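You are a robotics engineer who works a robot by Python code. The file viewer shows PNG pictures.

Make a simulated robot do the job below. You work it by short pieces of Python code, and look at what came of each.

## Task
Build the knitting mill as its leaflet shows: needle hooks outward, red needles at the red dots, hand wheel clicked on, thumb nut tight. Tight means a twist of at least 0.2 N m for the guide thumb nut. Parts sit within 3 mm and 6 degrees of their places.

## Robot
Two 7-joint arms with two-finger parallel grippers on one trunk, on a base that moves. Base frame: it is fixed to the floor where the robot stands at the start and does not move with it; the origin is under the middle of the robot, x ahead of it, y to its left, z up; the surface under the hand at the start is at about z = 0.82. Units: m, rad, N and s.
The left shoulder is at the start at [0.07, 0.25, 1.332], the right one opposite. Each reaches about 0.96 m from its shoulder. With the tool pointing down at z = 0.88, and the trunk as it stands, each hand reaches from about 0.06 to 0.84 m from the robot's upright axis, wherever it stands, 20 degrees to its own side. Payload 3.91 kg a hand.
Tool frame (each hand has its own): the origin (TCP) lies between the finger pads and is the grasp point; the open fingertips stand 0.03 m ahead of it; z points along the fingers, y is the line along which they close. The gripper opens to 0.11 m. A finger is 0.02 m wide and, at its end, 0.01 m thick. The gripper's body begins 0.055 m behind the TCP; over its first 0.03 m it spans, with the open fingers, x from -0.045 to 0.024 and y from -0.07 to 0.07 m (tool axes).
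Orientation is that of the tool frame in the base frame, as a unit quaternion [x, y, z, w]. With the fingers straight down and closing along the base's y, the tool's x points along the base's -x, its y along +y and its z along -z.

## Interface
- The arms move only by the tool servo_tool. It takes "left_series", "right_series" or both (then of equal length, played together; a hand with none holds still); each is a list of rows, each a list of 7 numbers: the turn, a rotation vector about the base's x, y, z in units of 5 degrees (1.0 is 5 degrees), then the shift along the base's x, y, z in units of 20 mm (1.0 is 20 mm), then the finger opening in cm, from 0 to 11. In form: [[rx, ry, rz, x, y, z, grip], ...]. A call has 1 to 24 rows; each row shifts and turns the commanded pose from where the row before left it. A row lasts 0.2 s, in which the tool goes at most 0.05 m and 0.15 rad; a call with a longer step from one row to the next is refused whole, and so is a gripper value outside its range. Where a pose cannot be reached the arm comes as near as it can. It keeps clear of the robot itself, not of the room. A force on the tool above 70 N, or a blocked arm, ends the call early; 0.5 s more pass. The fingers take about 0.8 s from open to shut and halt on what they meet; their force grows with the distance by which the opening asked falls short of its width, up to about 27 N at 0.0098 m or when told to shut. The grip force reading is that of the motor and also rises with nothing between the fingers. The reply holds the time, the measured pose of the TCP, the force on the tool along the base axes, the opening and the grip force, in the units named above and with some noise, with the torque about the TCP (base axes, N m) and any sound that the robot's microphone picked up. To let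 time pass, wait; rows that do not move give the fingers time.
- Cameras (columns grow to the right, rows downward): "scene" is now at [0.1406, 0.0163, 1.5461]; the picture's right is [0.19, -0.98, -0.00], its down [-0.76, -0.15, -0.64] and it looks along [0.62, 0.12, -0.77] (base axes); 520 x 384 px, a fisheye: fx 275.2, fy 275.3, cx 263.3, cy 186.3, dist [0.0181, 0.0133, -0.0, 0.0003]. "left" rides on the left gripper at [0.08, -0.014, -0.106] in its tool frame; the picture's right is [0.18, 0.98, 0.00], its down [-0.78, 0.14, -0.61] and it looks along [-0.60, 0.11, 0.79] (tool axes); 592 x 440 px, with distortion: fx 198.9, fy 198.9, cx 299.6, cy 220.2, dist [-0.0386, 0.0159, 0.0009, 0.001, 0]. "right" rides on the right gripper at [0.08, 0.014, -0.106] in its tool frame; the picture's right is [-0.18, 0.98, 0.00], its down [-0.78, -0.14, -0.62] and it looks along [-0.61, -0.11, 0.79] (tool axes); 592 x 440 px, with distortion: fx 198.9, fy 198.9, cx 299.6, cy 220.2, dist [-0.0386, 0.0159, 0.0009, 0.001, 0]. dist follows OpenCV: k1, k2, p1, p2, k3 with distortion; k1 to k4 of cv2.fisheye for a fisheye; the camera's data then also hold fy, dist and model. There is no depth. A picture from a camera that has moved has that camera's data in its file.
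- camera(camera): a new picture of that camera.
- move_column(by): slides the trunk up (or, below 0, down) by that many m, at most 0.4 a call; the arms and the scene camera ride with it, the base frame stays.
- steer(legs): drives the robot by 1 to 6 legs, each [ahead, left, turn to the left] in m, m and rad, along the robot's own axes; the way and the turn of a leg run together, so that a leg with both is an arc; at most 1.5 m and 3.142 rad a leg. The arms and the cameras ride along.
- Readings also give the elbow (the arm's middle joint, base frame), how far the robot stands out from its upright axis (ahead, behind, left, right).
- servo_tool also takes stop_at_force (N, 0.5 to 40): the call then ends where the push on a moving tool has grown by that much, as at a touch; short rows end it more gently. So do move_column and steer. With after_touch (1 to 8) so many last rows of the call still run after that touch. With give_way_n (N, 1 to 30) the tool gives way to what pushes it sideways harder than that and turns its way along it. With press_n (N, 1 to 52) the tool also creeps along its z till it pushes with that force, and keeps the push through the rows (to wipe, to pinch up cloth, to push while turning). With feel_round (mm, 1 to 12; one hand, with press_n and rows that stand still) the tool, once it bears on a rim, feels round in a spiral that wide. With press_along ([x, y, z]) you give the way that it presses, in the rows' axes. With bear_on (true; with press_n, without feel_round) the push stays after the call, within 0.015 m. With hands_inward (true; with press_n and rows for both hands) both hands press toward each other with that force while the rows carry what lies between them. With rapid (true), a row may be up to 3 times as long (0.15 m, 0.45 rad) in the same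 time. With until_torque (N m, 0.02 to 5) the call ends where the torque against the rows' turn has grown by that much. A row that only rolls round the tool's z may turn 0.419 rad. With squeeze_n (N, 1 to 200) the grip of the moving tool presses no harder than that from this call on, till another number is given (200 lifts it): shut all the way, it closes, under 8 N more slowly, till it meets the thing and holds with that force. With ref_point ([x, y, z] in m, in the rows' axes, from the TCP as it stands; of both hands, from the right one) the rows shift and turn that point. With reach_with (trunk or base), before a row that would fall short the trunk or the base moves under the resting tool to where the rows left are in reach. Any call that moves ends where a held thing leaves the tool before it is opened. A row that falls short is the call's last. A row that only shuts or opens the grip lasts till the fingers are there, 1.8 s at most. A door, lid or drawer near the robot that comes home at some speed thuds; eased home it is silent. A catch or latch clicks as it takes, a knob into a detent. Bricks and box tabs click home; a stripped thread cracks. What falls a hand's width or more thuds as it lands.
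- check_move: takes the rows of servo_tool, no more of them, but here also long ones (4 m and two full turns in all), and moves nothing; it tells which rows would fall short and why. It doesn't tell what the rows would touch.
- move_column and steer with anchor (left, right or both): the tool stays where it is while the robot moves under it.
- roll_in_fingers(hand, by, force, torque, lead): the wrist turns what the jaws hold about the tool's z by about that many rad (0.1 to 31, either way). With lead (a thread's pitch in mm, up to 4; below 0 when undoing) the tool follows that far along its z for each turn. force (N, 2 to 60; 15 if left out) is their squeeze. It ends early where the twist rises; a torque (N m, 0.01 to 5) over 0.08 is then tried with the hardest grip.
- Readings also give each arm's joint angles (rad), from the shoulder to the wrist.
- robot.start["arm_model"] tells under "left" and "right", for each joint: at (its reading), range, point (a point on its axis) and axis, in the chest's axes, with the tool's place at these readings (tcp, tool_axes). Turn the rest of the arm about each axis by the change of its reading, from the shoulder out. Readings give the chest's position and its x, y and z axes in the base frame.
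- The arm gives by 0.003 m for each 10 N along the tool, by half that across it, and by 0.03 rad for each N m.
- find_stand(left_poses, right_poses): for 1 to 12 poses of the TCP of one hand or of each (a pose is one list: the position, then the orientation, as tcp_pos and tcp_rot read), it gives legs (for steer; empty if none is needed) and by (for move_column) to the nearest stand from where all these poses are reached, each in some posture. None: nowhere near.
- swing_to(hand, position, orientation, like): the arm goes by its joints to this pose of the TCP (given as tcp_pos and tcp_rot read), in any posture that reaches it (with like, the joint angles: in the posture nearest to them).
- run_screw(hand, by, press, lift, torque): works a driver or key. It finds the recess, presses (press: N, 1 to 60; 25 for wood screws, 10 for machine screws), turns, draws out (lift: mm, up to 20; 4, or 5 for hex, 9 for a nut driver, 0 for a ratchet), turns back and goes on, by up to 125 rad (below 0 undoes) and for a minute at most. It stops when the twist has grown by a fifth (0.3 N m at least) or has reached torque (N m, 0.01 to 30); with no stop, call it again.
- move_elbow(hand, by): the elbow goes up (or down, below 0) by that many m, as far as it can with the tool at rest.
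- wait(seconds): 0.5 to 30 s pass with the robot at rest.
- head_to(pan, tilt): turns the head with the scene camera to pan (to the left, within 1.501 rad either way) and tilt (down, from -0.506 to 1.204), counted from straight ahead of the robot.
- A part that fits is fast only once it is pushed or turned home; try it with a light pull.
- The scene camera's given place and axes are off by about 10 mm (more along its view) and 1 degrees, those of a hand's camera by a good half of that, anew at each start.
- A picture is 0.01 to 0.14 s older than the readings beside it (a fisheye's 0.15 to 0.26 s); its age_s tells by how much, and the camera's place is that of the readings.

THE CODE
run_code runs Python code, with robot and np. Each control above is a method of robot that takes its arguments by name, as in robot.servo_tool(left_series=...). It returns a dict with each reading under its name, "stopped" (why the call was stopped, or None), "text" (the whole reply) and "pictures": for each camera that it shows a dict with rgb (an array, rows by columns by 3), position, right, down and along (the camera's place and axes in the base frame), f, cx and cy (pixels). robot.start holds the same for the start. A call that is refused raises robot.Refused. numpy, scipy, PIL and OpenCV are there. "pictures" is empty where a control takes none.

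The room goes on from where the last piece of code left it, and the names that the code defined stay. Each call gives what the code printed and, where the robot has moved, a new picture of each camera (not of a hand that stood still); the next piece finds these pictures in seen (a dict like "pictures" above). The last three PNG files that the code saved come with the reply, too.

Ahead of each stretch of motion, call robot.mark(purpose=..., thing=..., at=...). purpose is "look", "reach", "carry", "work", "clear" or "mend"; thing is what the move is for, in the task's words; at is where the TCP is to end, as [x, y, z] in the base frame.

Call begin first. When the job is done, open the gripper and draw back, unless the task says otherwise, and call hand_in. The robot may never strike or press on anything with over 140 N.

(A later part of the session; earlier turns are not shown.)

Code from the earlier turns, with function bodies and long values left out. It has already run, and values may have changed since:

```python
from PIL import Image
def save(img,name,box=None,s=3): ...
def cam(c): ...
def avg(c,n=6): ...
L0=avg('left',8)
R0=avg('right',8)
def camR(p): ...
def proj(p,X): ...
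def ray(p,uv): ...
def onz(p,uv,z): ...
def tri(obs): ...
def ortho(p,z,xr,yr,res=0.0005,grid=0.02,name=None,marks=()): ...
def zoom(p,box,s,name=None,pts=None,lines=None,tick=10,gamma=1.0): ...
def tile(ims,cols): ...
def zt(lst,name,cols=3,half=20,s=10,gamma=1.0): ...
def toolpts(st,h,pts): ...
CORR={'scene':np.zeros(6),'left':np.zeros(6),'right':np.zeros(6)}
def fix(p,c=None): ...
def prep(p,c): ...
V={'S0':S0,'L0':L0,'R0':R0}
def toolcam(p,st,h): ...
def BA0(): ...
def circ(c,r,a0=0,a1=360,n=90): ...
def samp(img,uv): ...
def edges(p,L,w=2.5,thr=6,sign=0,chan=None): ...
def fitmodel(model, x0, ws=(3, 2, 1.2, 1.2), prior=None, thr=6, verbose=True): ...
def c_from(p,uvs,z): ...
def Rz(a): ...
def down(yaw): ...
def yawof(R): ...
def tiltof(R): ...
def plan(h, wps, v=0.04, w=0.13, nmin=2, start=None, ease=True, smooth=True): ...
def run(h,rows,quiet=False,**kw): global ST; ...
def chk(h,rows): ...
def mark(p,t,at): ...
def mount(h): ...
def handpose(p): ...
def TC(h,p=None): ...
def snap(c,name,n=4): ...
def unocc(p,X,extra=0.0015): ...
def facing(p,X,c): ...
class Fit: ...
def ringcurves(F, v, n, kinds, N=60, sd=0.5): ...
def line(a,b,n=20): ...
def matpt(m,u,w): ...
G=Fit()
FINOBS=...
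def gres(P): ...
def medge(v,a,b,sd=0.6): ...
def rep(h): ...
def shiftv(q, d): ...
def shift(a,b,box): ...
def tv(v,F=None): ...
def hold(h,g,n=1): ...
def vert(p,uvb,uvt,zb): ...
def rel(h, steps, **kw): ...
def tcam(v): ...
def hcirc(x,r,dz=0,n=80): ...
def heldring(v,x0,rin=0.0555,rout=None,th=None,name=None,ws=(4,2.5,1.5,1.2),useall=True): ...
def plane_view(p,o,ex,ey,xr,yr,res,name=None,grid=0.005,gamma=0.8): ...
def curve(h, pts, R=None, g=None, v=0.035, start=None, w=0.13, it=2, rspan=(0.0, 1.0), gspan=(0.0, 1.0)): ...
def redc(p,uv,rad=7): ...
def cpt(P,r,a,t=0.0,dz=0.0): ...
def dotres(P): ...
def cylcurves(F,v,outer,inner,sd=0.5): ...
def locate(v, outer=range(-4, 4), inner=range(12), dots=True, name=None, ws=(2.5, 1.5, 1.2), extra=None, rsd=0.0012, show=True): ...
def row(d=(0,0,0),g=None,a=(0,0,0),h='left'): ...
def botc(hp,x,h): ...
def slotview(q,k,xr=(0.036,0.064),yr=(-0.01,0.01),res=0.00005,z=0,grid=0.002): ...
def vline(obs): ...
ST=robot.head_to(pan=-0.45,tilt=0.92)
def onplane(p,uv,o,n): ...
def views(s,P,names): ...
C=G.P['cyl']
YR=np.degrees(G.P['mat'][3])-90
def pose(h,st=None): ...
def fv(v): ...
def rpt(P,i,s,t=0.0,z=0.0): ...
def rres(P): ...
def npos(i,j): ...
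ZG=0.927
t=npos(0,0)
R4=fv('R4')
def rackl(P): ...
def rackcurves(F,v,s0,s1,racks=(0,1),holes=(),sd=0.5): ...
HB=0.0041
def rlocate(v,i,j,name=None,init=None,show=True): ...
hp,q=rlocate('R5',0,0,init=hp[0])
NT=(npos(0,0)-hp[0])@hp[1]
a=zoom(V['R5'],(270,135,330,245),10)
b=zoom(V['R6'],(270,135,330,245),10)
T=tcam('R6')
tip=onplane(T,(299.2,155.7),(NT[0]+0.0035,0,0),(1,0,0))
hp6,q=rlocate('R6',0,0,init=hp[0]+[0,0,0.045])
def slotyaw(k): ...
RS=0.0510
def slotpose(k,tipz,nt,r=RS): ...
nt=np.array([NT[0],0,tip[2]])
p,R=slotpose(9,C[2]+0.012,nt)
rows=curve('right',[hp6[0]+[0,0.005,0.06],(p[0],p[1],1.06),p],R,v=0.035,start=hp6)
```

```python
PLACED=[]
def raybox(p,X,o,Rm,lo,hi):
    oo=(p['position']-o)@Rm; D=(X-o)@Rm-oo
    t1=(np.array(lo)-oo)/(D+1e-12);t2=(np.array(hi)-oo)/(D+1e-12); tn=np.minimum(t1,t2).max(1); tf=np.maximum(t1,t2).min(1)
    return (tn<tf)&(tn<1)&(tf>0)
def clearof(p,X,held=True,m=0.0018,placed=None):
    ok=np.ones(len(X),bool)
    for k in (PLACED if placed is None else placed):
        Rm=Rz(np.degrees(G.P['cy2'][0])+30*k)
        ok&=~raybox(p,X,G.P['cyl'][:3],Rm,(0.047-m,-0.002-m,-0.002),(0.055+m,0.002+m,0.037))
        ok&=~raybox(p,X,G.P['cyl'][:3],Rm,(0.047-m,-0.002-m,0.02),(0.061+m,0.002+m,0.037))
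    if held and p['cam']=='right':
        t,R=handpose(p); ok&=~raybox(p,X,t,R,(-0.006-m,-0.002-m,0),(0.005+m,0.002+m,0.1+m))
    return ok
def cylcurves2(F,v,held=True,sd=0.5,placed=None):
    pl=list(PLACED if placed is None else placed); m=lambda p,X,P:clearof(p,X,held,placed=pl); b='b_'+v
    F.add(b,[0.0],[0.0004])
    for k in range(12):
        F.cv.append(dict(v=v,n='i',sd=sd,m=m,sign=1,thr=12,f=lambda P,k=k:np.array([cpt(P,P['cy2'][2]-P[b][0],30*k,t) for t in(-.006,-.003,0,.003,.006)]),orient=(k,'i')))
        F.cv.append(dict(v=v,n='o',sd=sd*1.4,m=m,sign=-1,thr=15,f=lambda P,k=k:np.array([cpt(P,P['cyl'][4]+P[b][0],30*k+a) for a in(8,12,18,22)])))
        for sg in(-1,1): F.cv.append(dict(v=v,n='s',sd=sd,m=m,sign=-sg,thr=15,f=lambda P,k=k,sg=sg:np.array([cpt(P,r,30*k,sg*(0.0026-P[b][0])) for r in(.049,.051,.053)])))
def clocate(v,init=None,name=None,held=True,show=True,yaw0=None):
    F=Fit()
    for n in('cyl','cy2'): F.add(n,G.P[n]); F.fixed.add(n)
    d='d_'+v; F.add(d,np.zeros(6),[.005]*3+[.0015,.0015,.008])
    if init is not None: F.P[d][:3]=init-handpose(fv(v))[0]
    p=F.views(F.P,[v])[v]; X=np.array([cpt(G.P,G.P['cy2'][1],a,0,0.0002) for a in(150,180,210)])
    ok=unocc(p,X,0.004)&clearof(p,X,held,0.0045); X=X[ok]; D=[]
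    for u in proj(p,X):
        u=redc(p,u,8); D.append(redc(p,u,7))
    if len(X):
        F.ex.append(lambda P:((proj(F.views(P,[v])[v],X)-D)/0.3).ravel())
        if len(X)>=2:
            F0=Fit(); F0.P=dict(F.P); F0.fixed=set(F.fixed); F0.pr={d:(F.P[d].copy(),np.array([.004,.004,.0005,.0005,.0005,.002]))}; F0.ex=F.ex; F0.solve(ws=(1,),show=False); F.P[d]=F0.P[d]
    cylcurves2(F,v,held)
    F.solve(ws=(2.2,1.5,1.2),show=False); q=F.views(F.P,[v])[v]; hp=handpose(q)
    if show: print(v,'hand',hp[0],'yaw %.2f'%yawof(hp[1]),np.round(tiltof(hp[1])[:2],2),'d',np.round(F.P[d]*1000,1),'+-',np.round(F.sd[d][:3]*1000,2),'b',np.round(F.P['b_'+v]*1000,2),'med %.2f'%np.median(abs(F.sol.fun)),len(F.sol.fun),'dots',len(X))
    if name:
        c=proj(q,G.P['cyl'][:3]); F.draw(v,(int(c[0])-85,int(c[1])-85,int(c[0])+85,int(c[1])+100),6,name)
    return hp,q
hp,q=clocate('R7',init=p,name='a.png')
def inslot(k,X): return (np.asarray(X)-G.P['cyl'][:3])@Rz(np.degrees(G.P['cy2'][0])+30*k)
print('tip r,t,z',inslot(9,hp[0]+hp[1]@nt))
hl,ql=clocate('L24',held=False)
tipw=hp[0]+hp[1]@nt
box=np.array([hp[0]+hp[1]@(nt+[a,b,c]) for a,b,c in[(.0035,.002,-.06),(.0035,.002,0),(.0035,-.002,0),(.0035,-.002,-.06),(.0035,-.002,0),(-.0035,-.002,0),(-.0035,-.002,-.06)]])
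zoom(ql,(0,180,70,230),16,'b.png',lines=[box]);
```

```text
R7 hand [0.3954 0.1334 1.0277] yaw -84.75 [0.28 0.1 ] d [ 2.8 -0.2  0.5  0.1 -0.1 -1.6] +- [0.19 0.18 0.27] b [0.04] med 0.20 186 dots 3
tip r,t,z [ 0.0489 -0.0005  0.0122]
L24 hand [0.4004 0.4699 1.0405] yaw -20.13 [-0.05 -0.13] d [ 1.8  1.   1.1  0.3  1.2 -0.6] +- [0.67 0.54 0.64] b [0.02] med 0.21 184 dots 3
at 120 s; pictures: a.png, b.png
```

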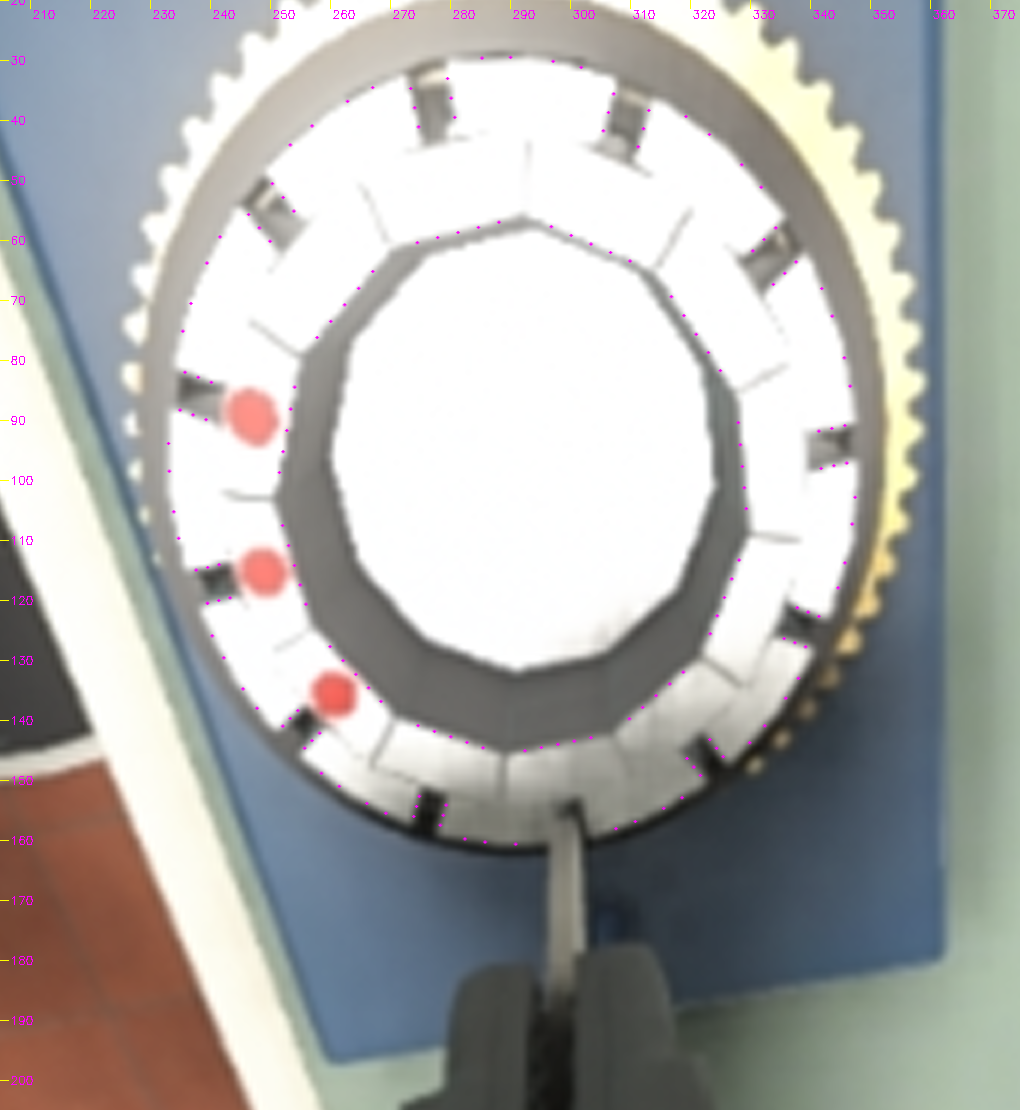

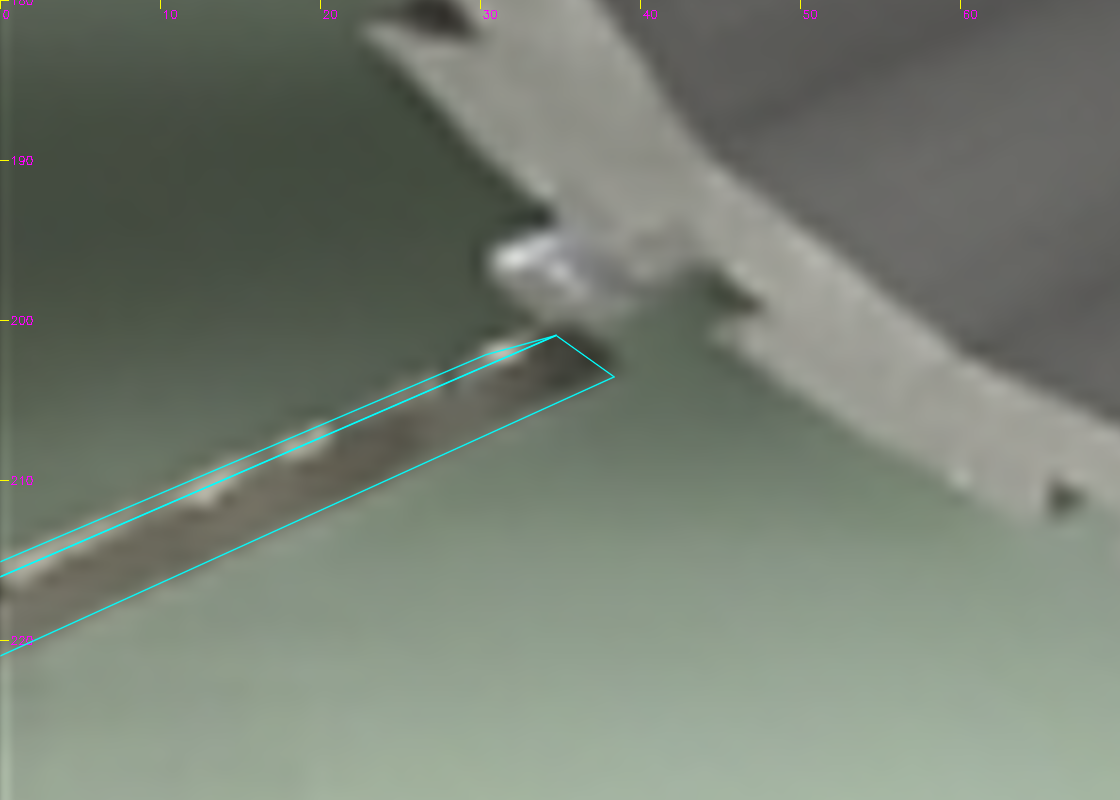

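```python
def needlefit(v,nt0,name=None,fitx=True):
    V['_t']=TC('right',V[v]); F=Fit(); F.add('n',nt0[:2],[.001,.0005]); z=nt0[2]
    F.cv.append(dict(v='_t',n='l',noocc=1,f=lambda P:np.array([[P['n'][0]+.0035,P['n'][1]-.002,zz] for zz in np.linspace(z-.045,z-.008,12)])))
    F.cv.append(dict(v='_t',n='r',noocc=1,f=lambda P:np.array([[P['n'][0]-.0035,P['n'][1]+.002,zz] for zz in np.linspace(z-.032,z-.012,8)])))
    if fitx: F.cv.append(dict(v='_t',n='t',noocc=1,sd=0.3,f=lambda P:np.array([[P['n'][0]+.0035,P['n'][1]+y,z] for y in(-.0008,0,.0008)])))
    F.solve(ws=(1.5,1.0),show=False); r=[np.round(np.mean(((proj(tcam(v),c['f'](F.P))-e[0])*e[1]).sum(1)[e[2]]),2) if e[2].any() else None for c,e in zip(F.cv,F.E)]
    print(v,'needle',np.round(F.P['n']*1000,2),r)
    if name: F.draw('_t',(280,140,320,190),14,name)
    return np.r_[F.P['n'],z]
n6=needlefit('R6',nt); n7=needlefit('R7',nt)
nt=np.array([nt[0],n6[1],nt[2]])
def tipmove(k,hp,nt,r,z,t=0.0):
    tgt=cpt(G.P,r,30*k,t,z); return tgt-(hp[0]+hp[1]@nt)
d=tipmove(9,hp,nt,0.0513,0.002); print(d)
run('right',[row((d[0],d[1],d[2]*0.5),h='right'),row((0,0,d[2]*0.35),h='right'),row((0,0,d[2]*0.15),h='right')])
snap('right','R8',4); hp,q=clocate('R8',init=hp[0]+d); print('tip r,t,z',inslot(9,hp[0]+hp[1]@nt))
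def nbox(hp,nt): return np.array([hp[0]+hp[1]@(nt+[a,b,c]) for a,b,c in[(.0035,-.002,-.05),(.0035,-.002,0),(.0035,.002,0),(-.0035,.002,0),(-.0035,.002,-.04)]])
def slotbox(k): return np.array([cpt(G.P,r,30*k,t) for r,t in[(.0545,-.0026),(.0467,-.0026),(.0467,.0026),(.0545,.0026)]])
a=zoom(q,(280,138,320,182),16,lines=[nbox(hp,nt),slotbox(9)]); b=zoom(q,(280,138,320,182),16); Image.fromarray(tile([a,b],2)).save('a.png')
```

```text
R6 needle [-1.18 -0.72] [np.float64(-0.27), np.float64(-0.39), np.float64(0.36)]
R7 needle [-0.4  -0.43] [np.float64(-0.23), np.float64(-0.45), None]
[ 0.0015 -0.0023 -0.0102]
right p [0.3949 0.1303 1.0151] yaw -84.57 tilt [0.22 0.07] F [0.4, 0.3, -0.2] M [0.0, 0.01, -0.02] open 0.0039 gf 13.1 stop None t 121.4
   > right joints allow a turn about the tool's z of: [3.316, -2.793]
R8 hand [0.3971 0.1303 1.0163] yaw -84.71 [0.23 0.06] d [ 2.1  0.   1.2  0.2 -0.1 -2.4] +- [0.17 0.16 0.24] b [0.07] med 0.20 187 dots 3
tip r,t,z [0.0522 0.0002 0.0008]
at 121 s; pictures: scene, right, a.png
```

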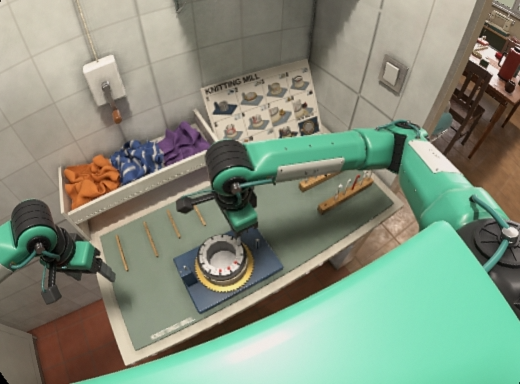

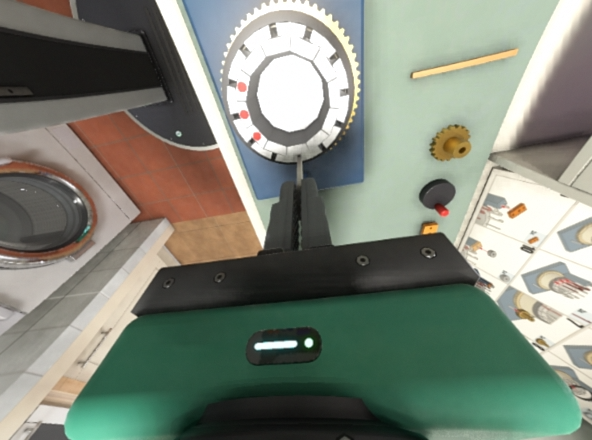

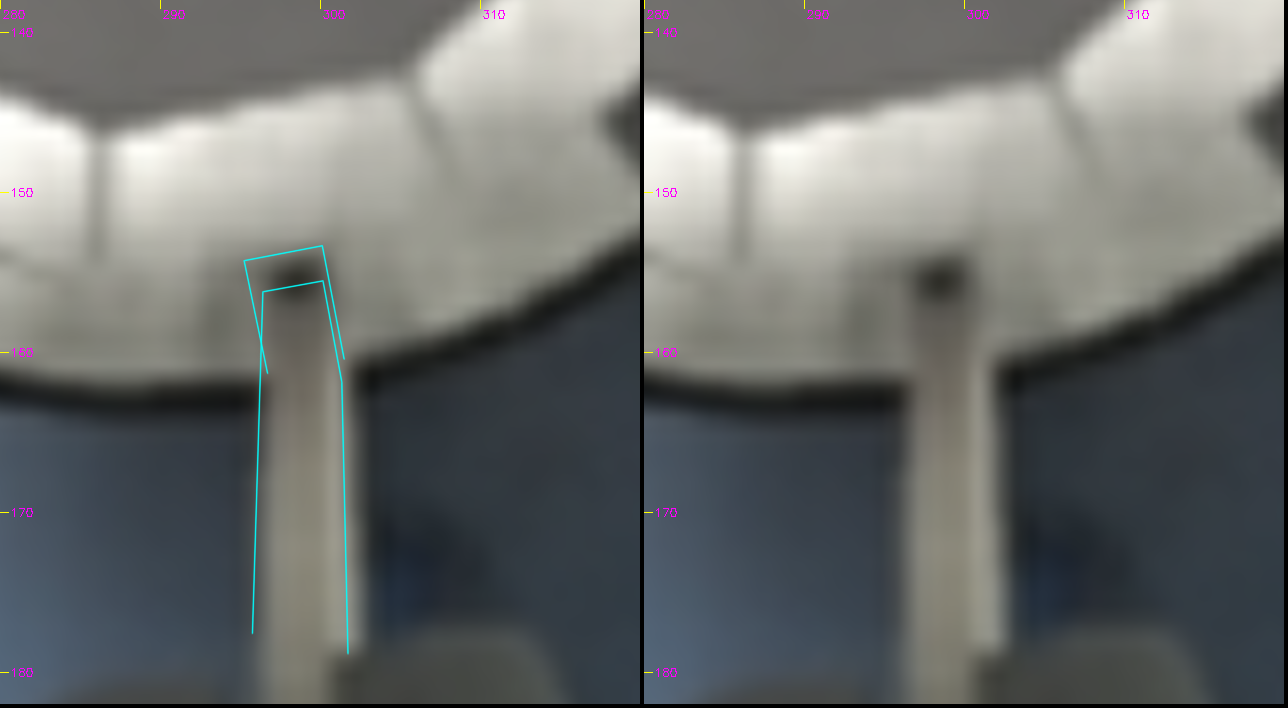

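```python
def TC(h,p=None):
    q=dict(p or (L0 if h=='left' else R0)); q.update(mount(h)); q.pop('st',None); return prep(q,h)
n6=needlefit('R6',nt); n7=needlefit('R7',nt); n8=needlefit('R8',nt,fitx=False)
nt=np.array([n6[0],np.mean([n6[1],n7[1],n8[1]]),nt[2]]); print(nt,inslot(9,hp[0]+hp[1]@nt))
d=tipmove(9,hp,nt,0.0514,0.0008); print(d)
rr=lambda d,g=None,a=(0,0,0):row(d,g,a,h='right')
run('right',[rr((d[0],d[1],0)),rr((0,0,-0.001)),rr((0,0,-0.002)),rr((0,0,-0.003)),rr((0,0,-0.003))],stop_at_force=3)
snap('right','R9',4); hp,q=clocate('R9',init=hp[0]+d+[0,0,-0.009]); print('tip r,t,z',inslot(9,hp[0]+hp[1]@nt))
a=zoom(q,(280,138,320,182),16,lines=[nbox(hp,nt),slotbox(9)]); b=zoom(q,(280,138,320,182),16); Image.fromarray(tile([a,b],2)).save('a.png')
```

```text
R6 needle [-0.8  -0.34] [np.float64(0.02), np.float64(-0.06), np.float64(0.01)]
R7 needle [-1.8  -0.41] [np.float64(0.15), np.float64(-0.25), np.float64(-0.03)]
R8 needle [-0.86 -0.19] [np.float64(0.11), np.float64(-0.22)]
[-0.0008 -0.0003  0.0977] [0.052  0.0006 0.0008]
[-0.0007  0.0005  0.    ]
right p [0.3948 0.1294 1.0075] yaw -84.59 tilt [ 0.14 -0.05] F [0.3, -0.9, -0.5] M [-0.03, -0.02, -0.02] open 0.0039 gf 13.9 stop None t 122.8
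   > right joints allow a turn about the tool's z of: [3.316, -2.793]
R9 hand [0.3963 0.1302 1.0079] yaw -84.69 [ 0.16 -0.05] d [ 1.5  0.8  0.4  0.3 -0.1 -1.7] +- [0.16 0.15 0.22] b [0.07] med 0.19 187 dots 3
tip r,t,z [ 0.0522  0.0001 -0.0076]
at 123 s; pictures: scene, right, a.png
```

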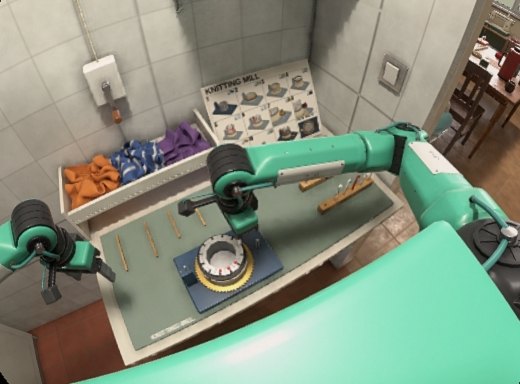

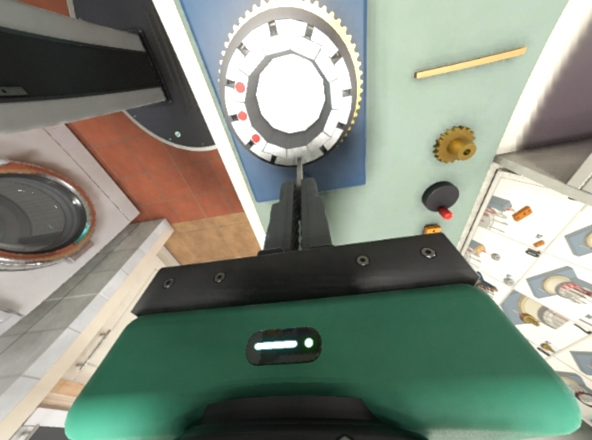

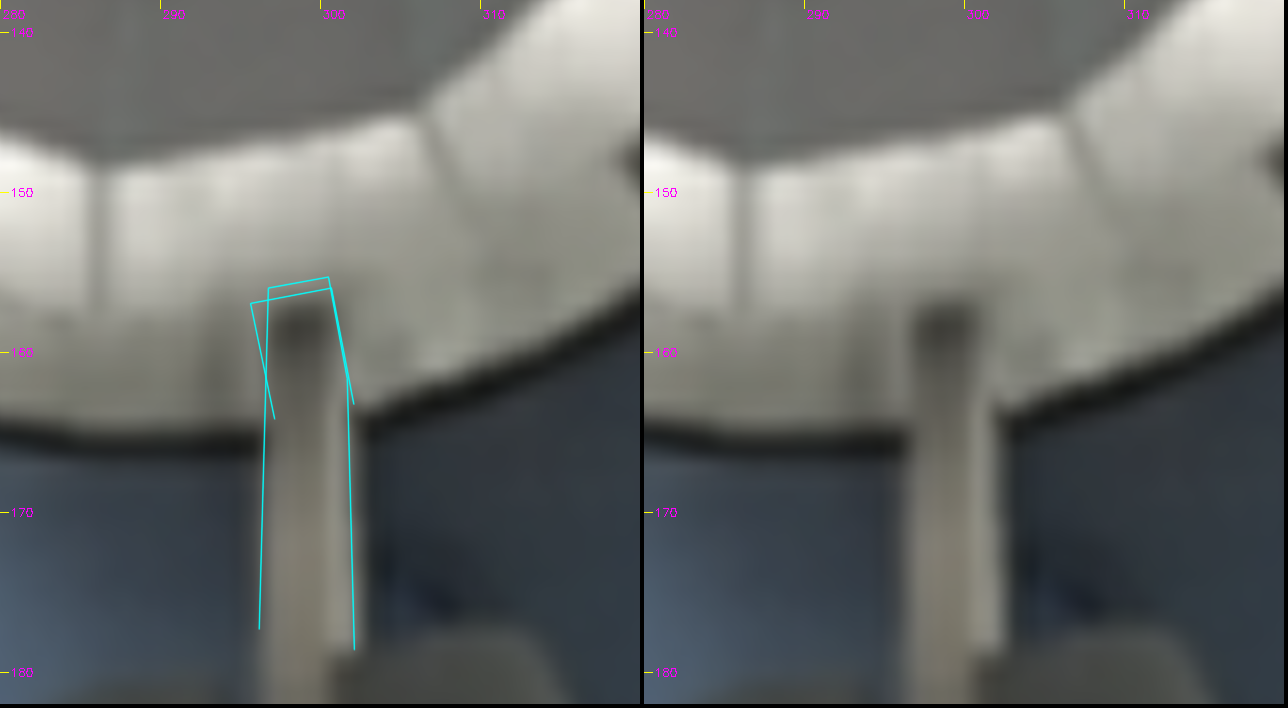

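```python
d=tipmove(9,hp,nt,0.0508,-0.0076); print(d)
run('right',[rr((d[0],d[1],-0.002))]+[rr((0,0,-0.005))]*9+[rr((0,0,-0.002))]*5,stop_at_force=3)
snap('right','R10',4); hp,q=clocate('R10',init=np.r_[(hp[0]+d)[:2],pose('right')[0][2]],name='a.png'); print('tip r,t,z',inslot(9,hp[0]+hp[1]@nt))
```

```text
[-0.0002  0.0014  0.    ]
right p [0.3939 0.1306 0.9592] yaw -84.57 tilt [-0.09 -0.15] F [-0.3, -0.9, -1.0] M [0.02, 0.01, 0.0] open 0.0039 gf 12.6 stop stopped in row 14 (right hand): the force on the tool changed by as much as was asked; the commanded pose now lies on the row's line, as far along as the tool got t 126.1
   > right joints allow a turn about the tool's z of: [3.491, -2.967]
   > stopped in row 14 (right hand): the force on the tool changed by as much as was asked; the commanded pose now lies on the row's line, as far along as the tool got
R10 hand [0.3962 0.1316 0.9584] yaw -84.71 [-0.07 -0.16] d [ 2.3  1.  -0.8  0.4 -0.2 -2.4] +- [0.09 0.08 0.15] b [-0.06] med 0.21 181 dots 3
tip r,t,z [ 0.0512  0.0002 -0.0571]
at 126 s; pictures: scene, right, a.png
```

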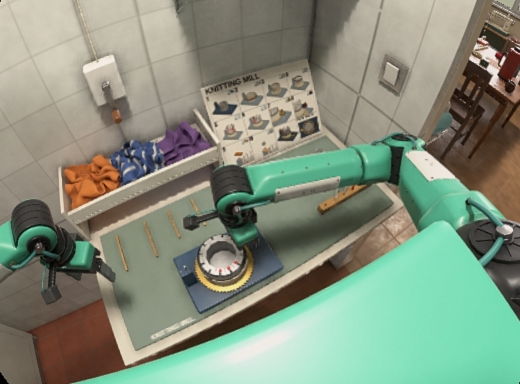

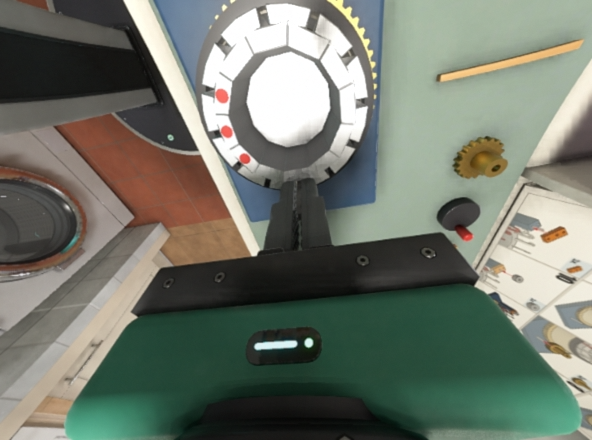

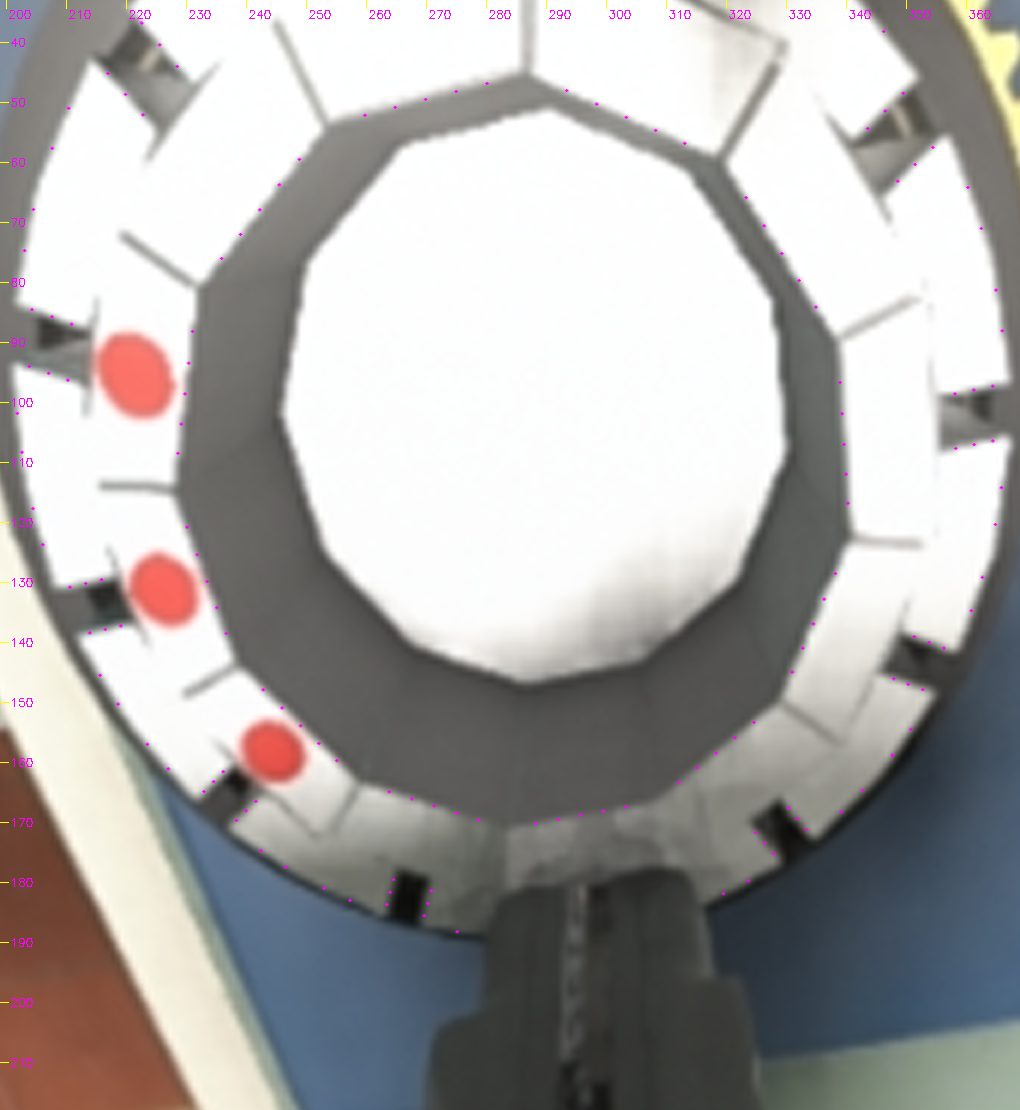

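```python
q11=locate('L11',dots=True,show=False)[1]
a=G.P['cy2'][0]+np.pi; n=np.array([np.cos(a),np.sin(a),0])
print('floor inner',onplane(q11,(299.7,110.5),C[:3]+0.0467*n,n)-C[:3],'outer',onplane(q11,(299.8,101.5),C[:3]+0.0545*n,n)-C[:3])
q=tv('R0'); a=G.P['cy2'][0]-np.pi/2; n=np.array([np.cos(a),np.sin(a),0]); print(onplane(q,(553.5,33),C[:3]+0.0545*n,n)-C[:3])
mark('clear','white needle 1',hp[0]+[0,0,0.05])
run('right',[rr((0,0,0),1.2),rr((0,0,0.008),1.2),rr((0,0,0.02),1.2),rr((0,0,0.02),1.2)])
PLACED.append(9)
snap('right','R11',4); snap('left','L25',6); hp,q=clocate('R11',init=hp[0]+[0,0,0.048],held=False); hl,ql=clocate('L25',held=False)
def nprofile(k,zb=-0.06,t=0.002,r0=0.0475):
    pts=[(0,0.06),(0,0.091),(0.003,0.095),(0.009,0.095),(0.013,0.091),(0.013,0.082)]
    return np.array([cpt(G.P,r0+a,30*k,t,zb+b) for a,b in pts])
a=zoom(q,(270,140,330,215),10,lines=[nprofile(9)]); b=zoom(ql,(0,180,70,230),12,lines=[nprofile(9,t=-0.002)]); Image.fromarray(tile([a,b],2)).save('a.png')
```

```text
floor inner [-0.0465 -0.0045 -0.0625] outer [-0.0542 -0.0058 -0.0633]
[ 0.0052 -0.0542 -0.0595]
right p [0.3954 0.131  1.0052] yaw -84.62 tilt [-0.08 -0.21] F [0.5, -0.5, 0.3] M [0.0, -0.03, -0.02] open 0.0116 gf 0.0 stop None t 127.5
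   > right joints allow a turn about the tool's z of: [3.316, -2.793]
R11 hand [0.3962 0.1321 1.0061] yaw -84.74 [-0.07 -0.21] d [ 0.8  1.1  0.9  0.2 -0.1 -2.1] +- [0.16 0.15 0.22] b [0.04] med 0.20 187 dots 3
L25 hand [0.4003 0.4703 1.0402] yaw -20.12 [-0.08 -0.13] d [ 1.6  1.1  1.   0.3  0.9 -0.4] +- [0.68 0.55 0.65] b [-0.01] med 0.20 177 dots 3
at 128 s; pictures: scene, right, a.png
```

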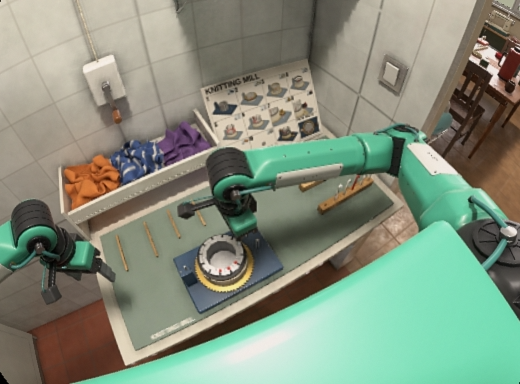

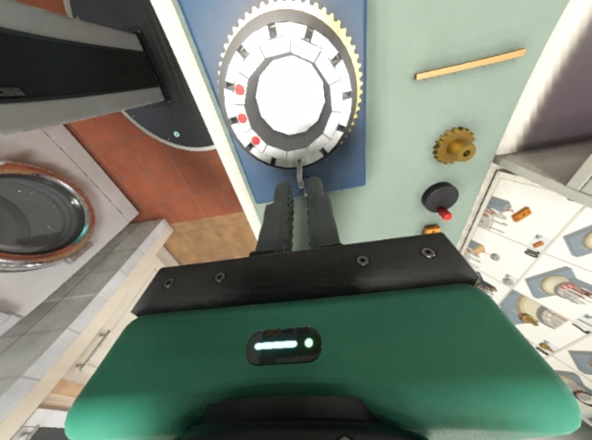

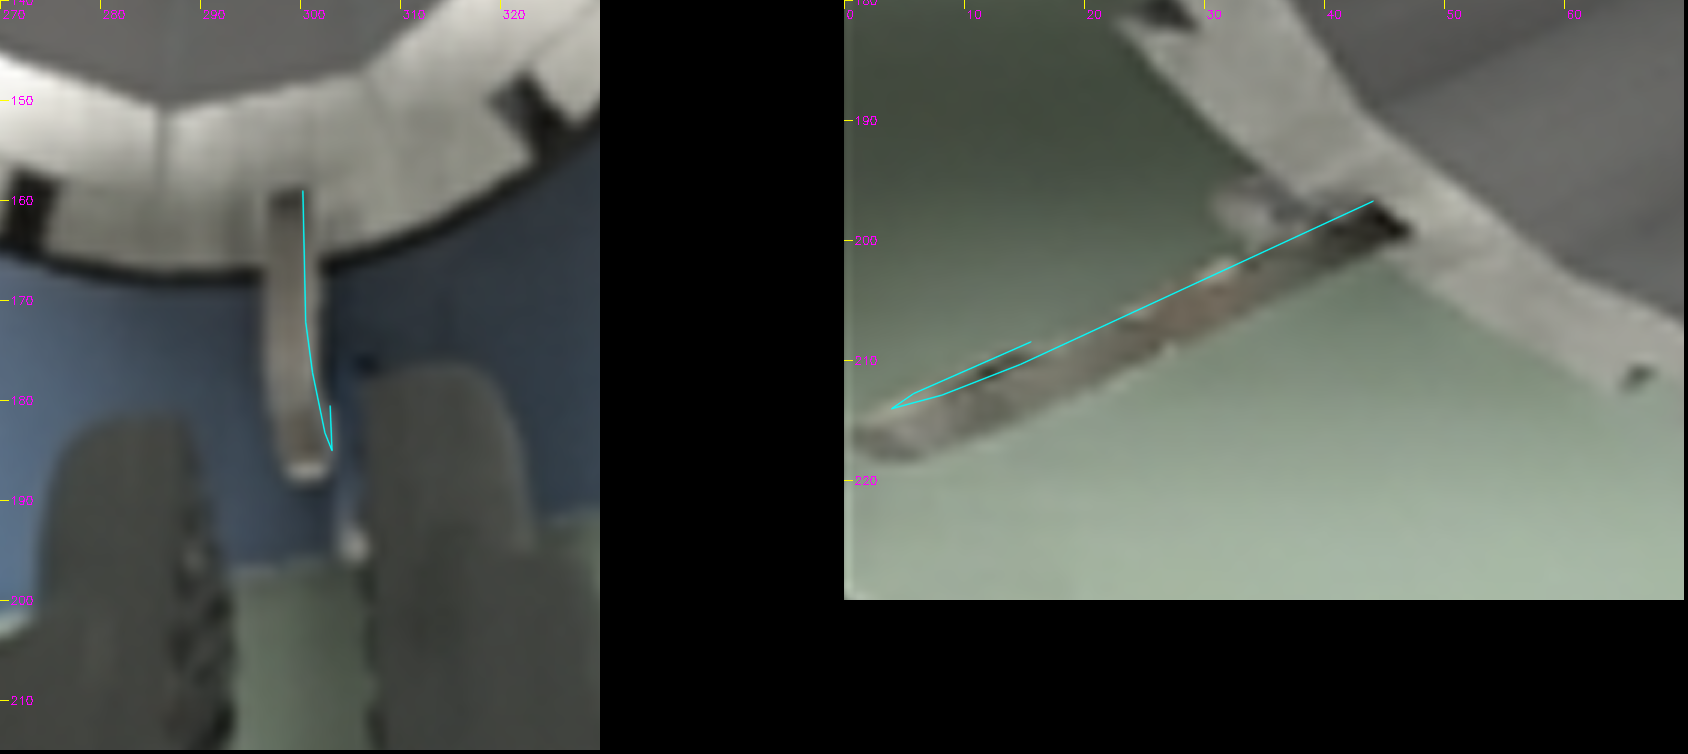

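```python
CY=-84.7; HP=hp; CNT=[11]
def nv(c='right',n=4):
    CNT[0]+=1; v=('R' if c=='right' else 'LL')+str(CNT[0]); snap(c,v,n); return v
def turnto(hp,yaw):
    cur=yawof(hp[1]); cur+=360*round((CY-cur)/360); return (down(yaw),yaw-cur)
def go_needle(i,j,label,yaw=None):
    global HP,CY
    yaw=YR if yaw is None else yaw
    t=npos(i,j); mark('reach',label,(t[0],t[1],ZG))
    rows=curve('right',[(HP[0][0]+0.1*(t[0]-HP[0][0]),HP[0][1]-0.02,1.022),(t[0],t[1],1.012),(t[0],t[1],0.972)],turnto(HP,yaw),1.8,v=0.04,w=0.14,start=HP,rspan=(0.0,0.8 if j>2 else 0.92))
    run('right',rows); CY=yaw; print('elbow',ST['right_elbow'],len(rows))
    v=nv(); HP,q=rlocate(v,i,j,init=np.r_[t[:2],0.972],name='a.png'); return v
def grasp_needle(i,j):
    global HP,NTT
    t=npos(i,j); t[2]=ZG; R=HP[1]; t[:2]-=(R@[0,-0.0003,0.045])[:2]
    run('right',curve('right',[(t[0],t[1],0.960),t],None,1.4,v=0.018,start=HP)+[rr((0,0,0),0)],squeeze_n=14)
    v=nv(); HP,q=rlocate(v,i,j,init=t); b=npos(i,j); b[2]=0.8303
    NTT=(b-HP[0])@HP[1]; print('foot in tool',NTT); NTT[1]=-0.0003; NTT[0]+=0.0003
    return v
def carry_needle(k,label,yaw=None):
    global HP,CY,NTT
    yaw=slotyaw(k) if yaw is None else yaw
    R=down(yaw); p=cpt(G.P,0.0513,30*k,0,0.010)-R@NTT
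    mark('carry',label,(p[0],p[1],0.957))
    h=HP[0]; run('right',[rr((0,0,0.006)),rr((0,0,0.012)),rr((0,0,0.016))]+curve('right',[(h[0],h[1]+0.004,1.068),(p[0],p[1],1.075),p],turnto(HP,yaw),v=0.04,w=0.14,start=(h+[0,0,0.034],HP[1]),rspan=(0.1 if h[1]>-0.27 else 0.25,0.93)))
    CY=yaw; v=nv(); HP,q=clocate(v,init=p); print('tip r,t,z',inslot(k,HP[0]+HP[1]@NTT)); showtip(q,k); return v
def showtip(q,k,name='b.png'):
    a=zoom(q,(280,138,320,182),12,lines=[nbox(HP,NTT),slotbox(k)]); b=zoom(q,(280,138,320,182),12); Image.fromarray(tile([a,b],2)).save(name)
go_needle(0,1,'white needle 2')
```

```text
right p [ 0.4379 -0.2029  0.9704] yaw -84.00 tilt [0.1  0.09] F [-0.1, 0.7, 0.2] M [0.01, 0.02, -0.03] open 0.0181 gf 0.0 stop None t 130.5
   > right joints allow a turn about the tool's z of: [4.014, -1.92]
elbow [0.1334, -0.3865, 1.2686] 11
R12 hand [ 0.44   -0.2027  0.9709] yaw -83.92 [0.1  0.08] d mm [ 2.   0.2  0.5 -0.  -0.   1.3] +- [0.16 0.19 0.27] med 0.20 123
at 131 s; pictures: scene, right, a.png
```

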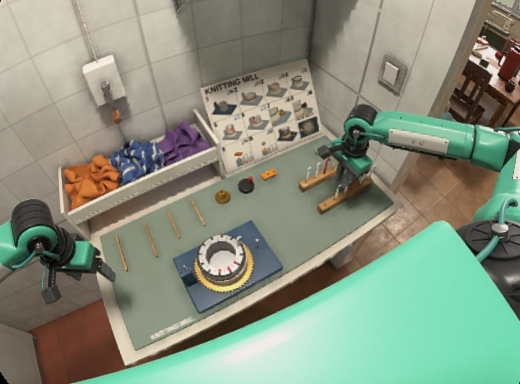

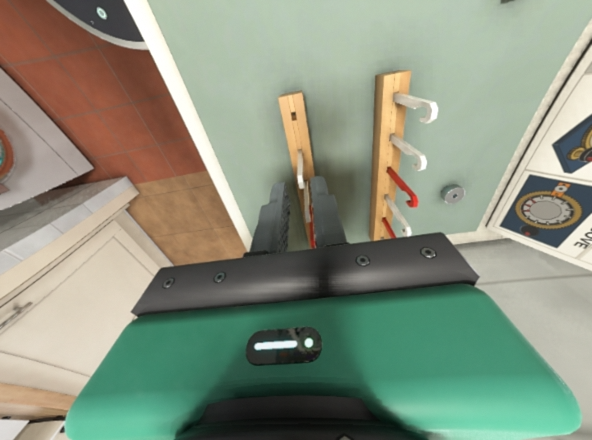

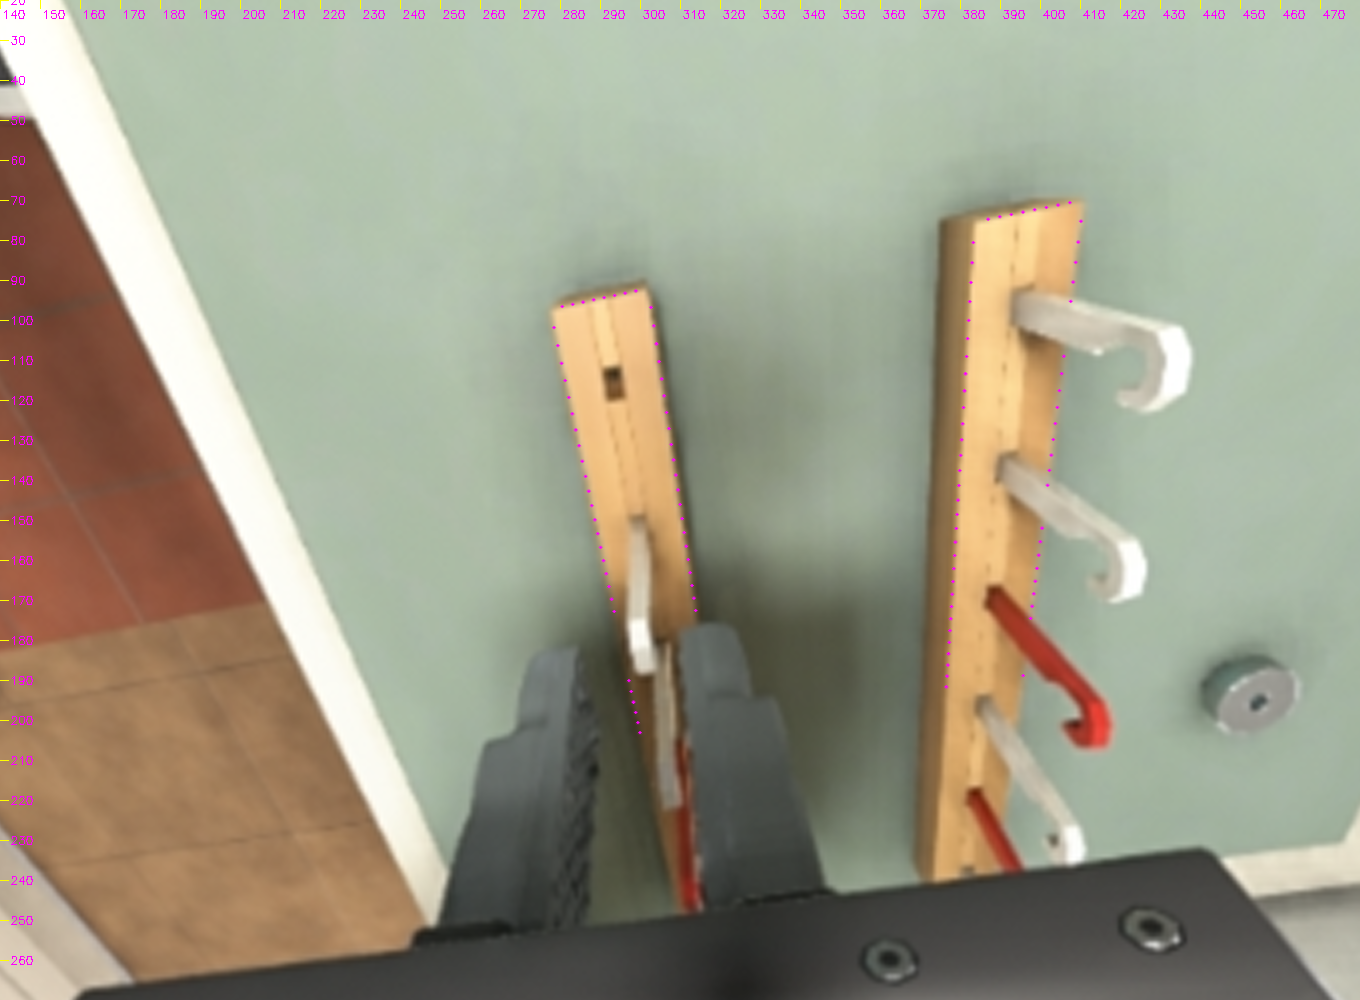

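```python
q=rlocate('R12',0,1,init=HP[0],show=False)[1]
k_=G.P['rk']; es=np.array([np.sin(k_[3]),-np.cos(k_[3]),0]); ex=np.array([np.cos(k_[3]),np.sin(k_[3]),0])
Image.fromarray(tile([plane_view(q,rpt(G.P,i,0),es,ex,(-0.005,0.11),(-0.014,0.014),0.0001,gamma=1) for i in(0,1)],1)).save('c.png')
grasp_needle(0,1)
carry_needle(10,'white needle 2')
```

```text
right p [ 0.4402 -0.2033  0.9279] yaw -83.94 tilt [0.24 0.27] F [0.2, 0.6, 0.6] M [0.0, 0.02, 0.04] open 0.0035 gf 13.5 stop None t 133.1
   > right joints allow a turn about the tool's z of: [4.014, -1.92]
R13 hand [ 0.4414 -0.2031  0.9271] yaw -83.90 [0.23 0.27] d mm [ 1.2  0.2 -0.8 -0.1  0.   0.6] +- [0.12 0.14 0.22] med 0.20 109
foot in tool [ 0.0005 -0.0004  0.0968]
right p [0.4213 0.1397 1.0244] yaw -54.41 tilt [ 0.02 -0.14] F [0.2, 0.8, 0.0] M [0.02, -0.01, 0.0] open 0.0035 gf 13.8 stop None t 136.9
   > right joints allow a turn about the tool's z of: [3.84, -2.269]
R14 hand [0.4216 0.1406 1.0252] yaw -54.55 [ 0.03 -0.13] d [ 0.3  0.9  0.8  0.2  0.1 -2.5] +- [0.18 0.18 0.26] b [0.02] med 0.20 181 dots 3
tip r,t,z [0.0505 0.0009 0.0105]
at 137 s; pictures: scene, right, c.png, b.png
```

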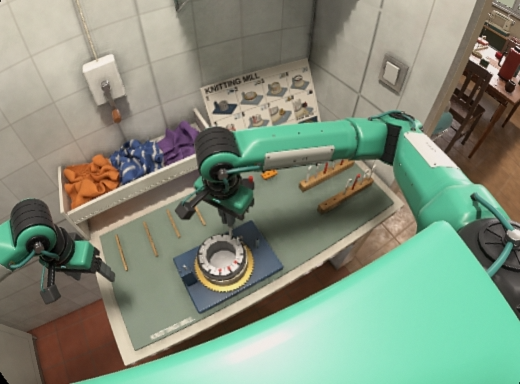

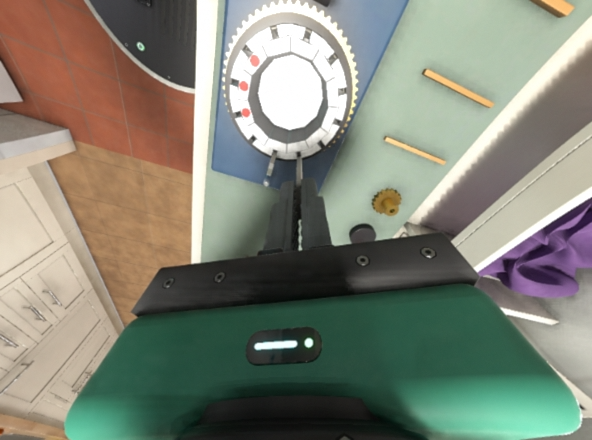

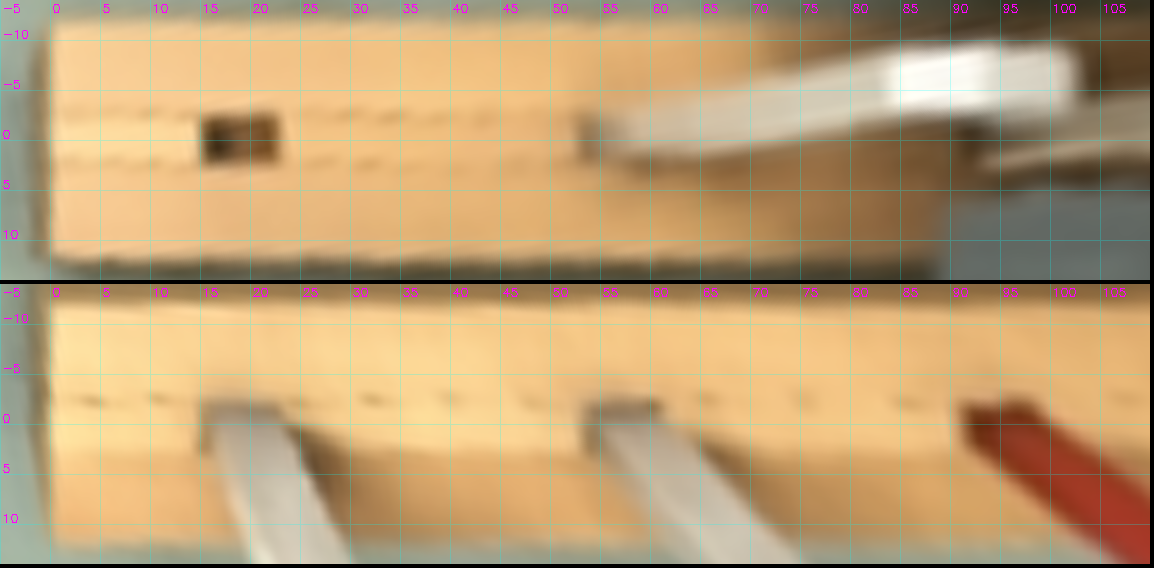

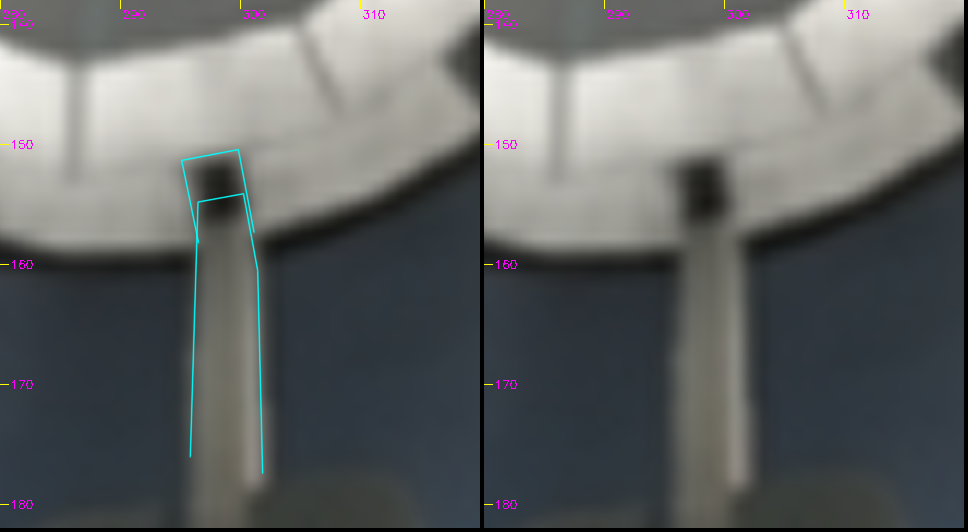

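```python
n=needlefit('R14',NTT); print(NTT)
a=[zoom(V[v],(288,146,310,166),20) for v in('R6','R7','R14')]; Image.fromarray(tile(a,3)).save('c.png')
def lower_to(k,z=0.002,r=0.0513):
    global HP
    d=tipmove(k,HP,NTT,r,z)
    run('right',[rr((d[0],d[1],d[2]*0.55)),rr((0,0,d[2]*0.33)),rr((0,0,d[2]*0.12))])
    v=nv(); HP,q=clocate(v,init=HP[0]+d); e=inslot(k,HP[0]+HP[1]@NTT); print('tip r,t,z',e); showtip(q,k); return e
NTT[0]=0.5*(NTT[0]+n[0]+0.0008)
lower_to(10)
```

```text
R14 needle [ 0.92 -0.2 ] [np.float64(0.06), np.float64(-0.11), None]
[ 0.0008 -0.0003  0.0968]
right p [0.4212 0.1388 1.0174] yaw -54.35 tilt [ 0.05 -0.07] F [-0.6, -0.6, 0.0] M [-0.02, -0.01, -0.02] open 0.0035 gf 13.7 stop None t 137.7
   > right joints allow a turn about the tool's z of: [4.014, -2.269]
R15 hand [0.4217 0.1396 1.0175] yaw -54.58 [ 0.06 -0.07] d [ 0.5  0.8  0.1  0.2  0.1 -4. ] +- [0.17 0.17 0.25] b [0.02] med 0.20 181 dots 3
tip r,t,z [0.0508 0.0004 0.0028]
at 138 s; pictures: scene, right, c.png, b.png
```

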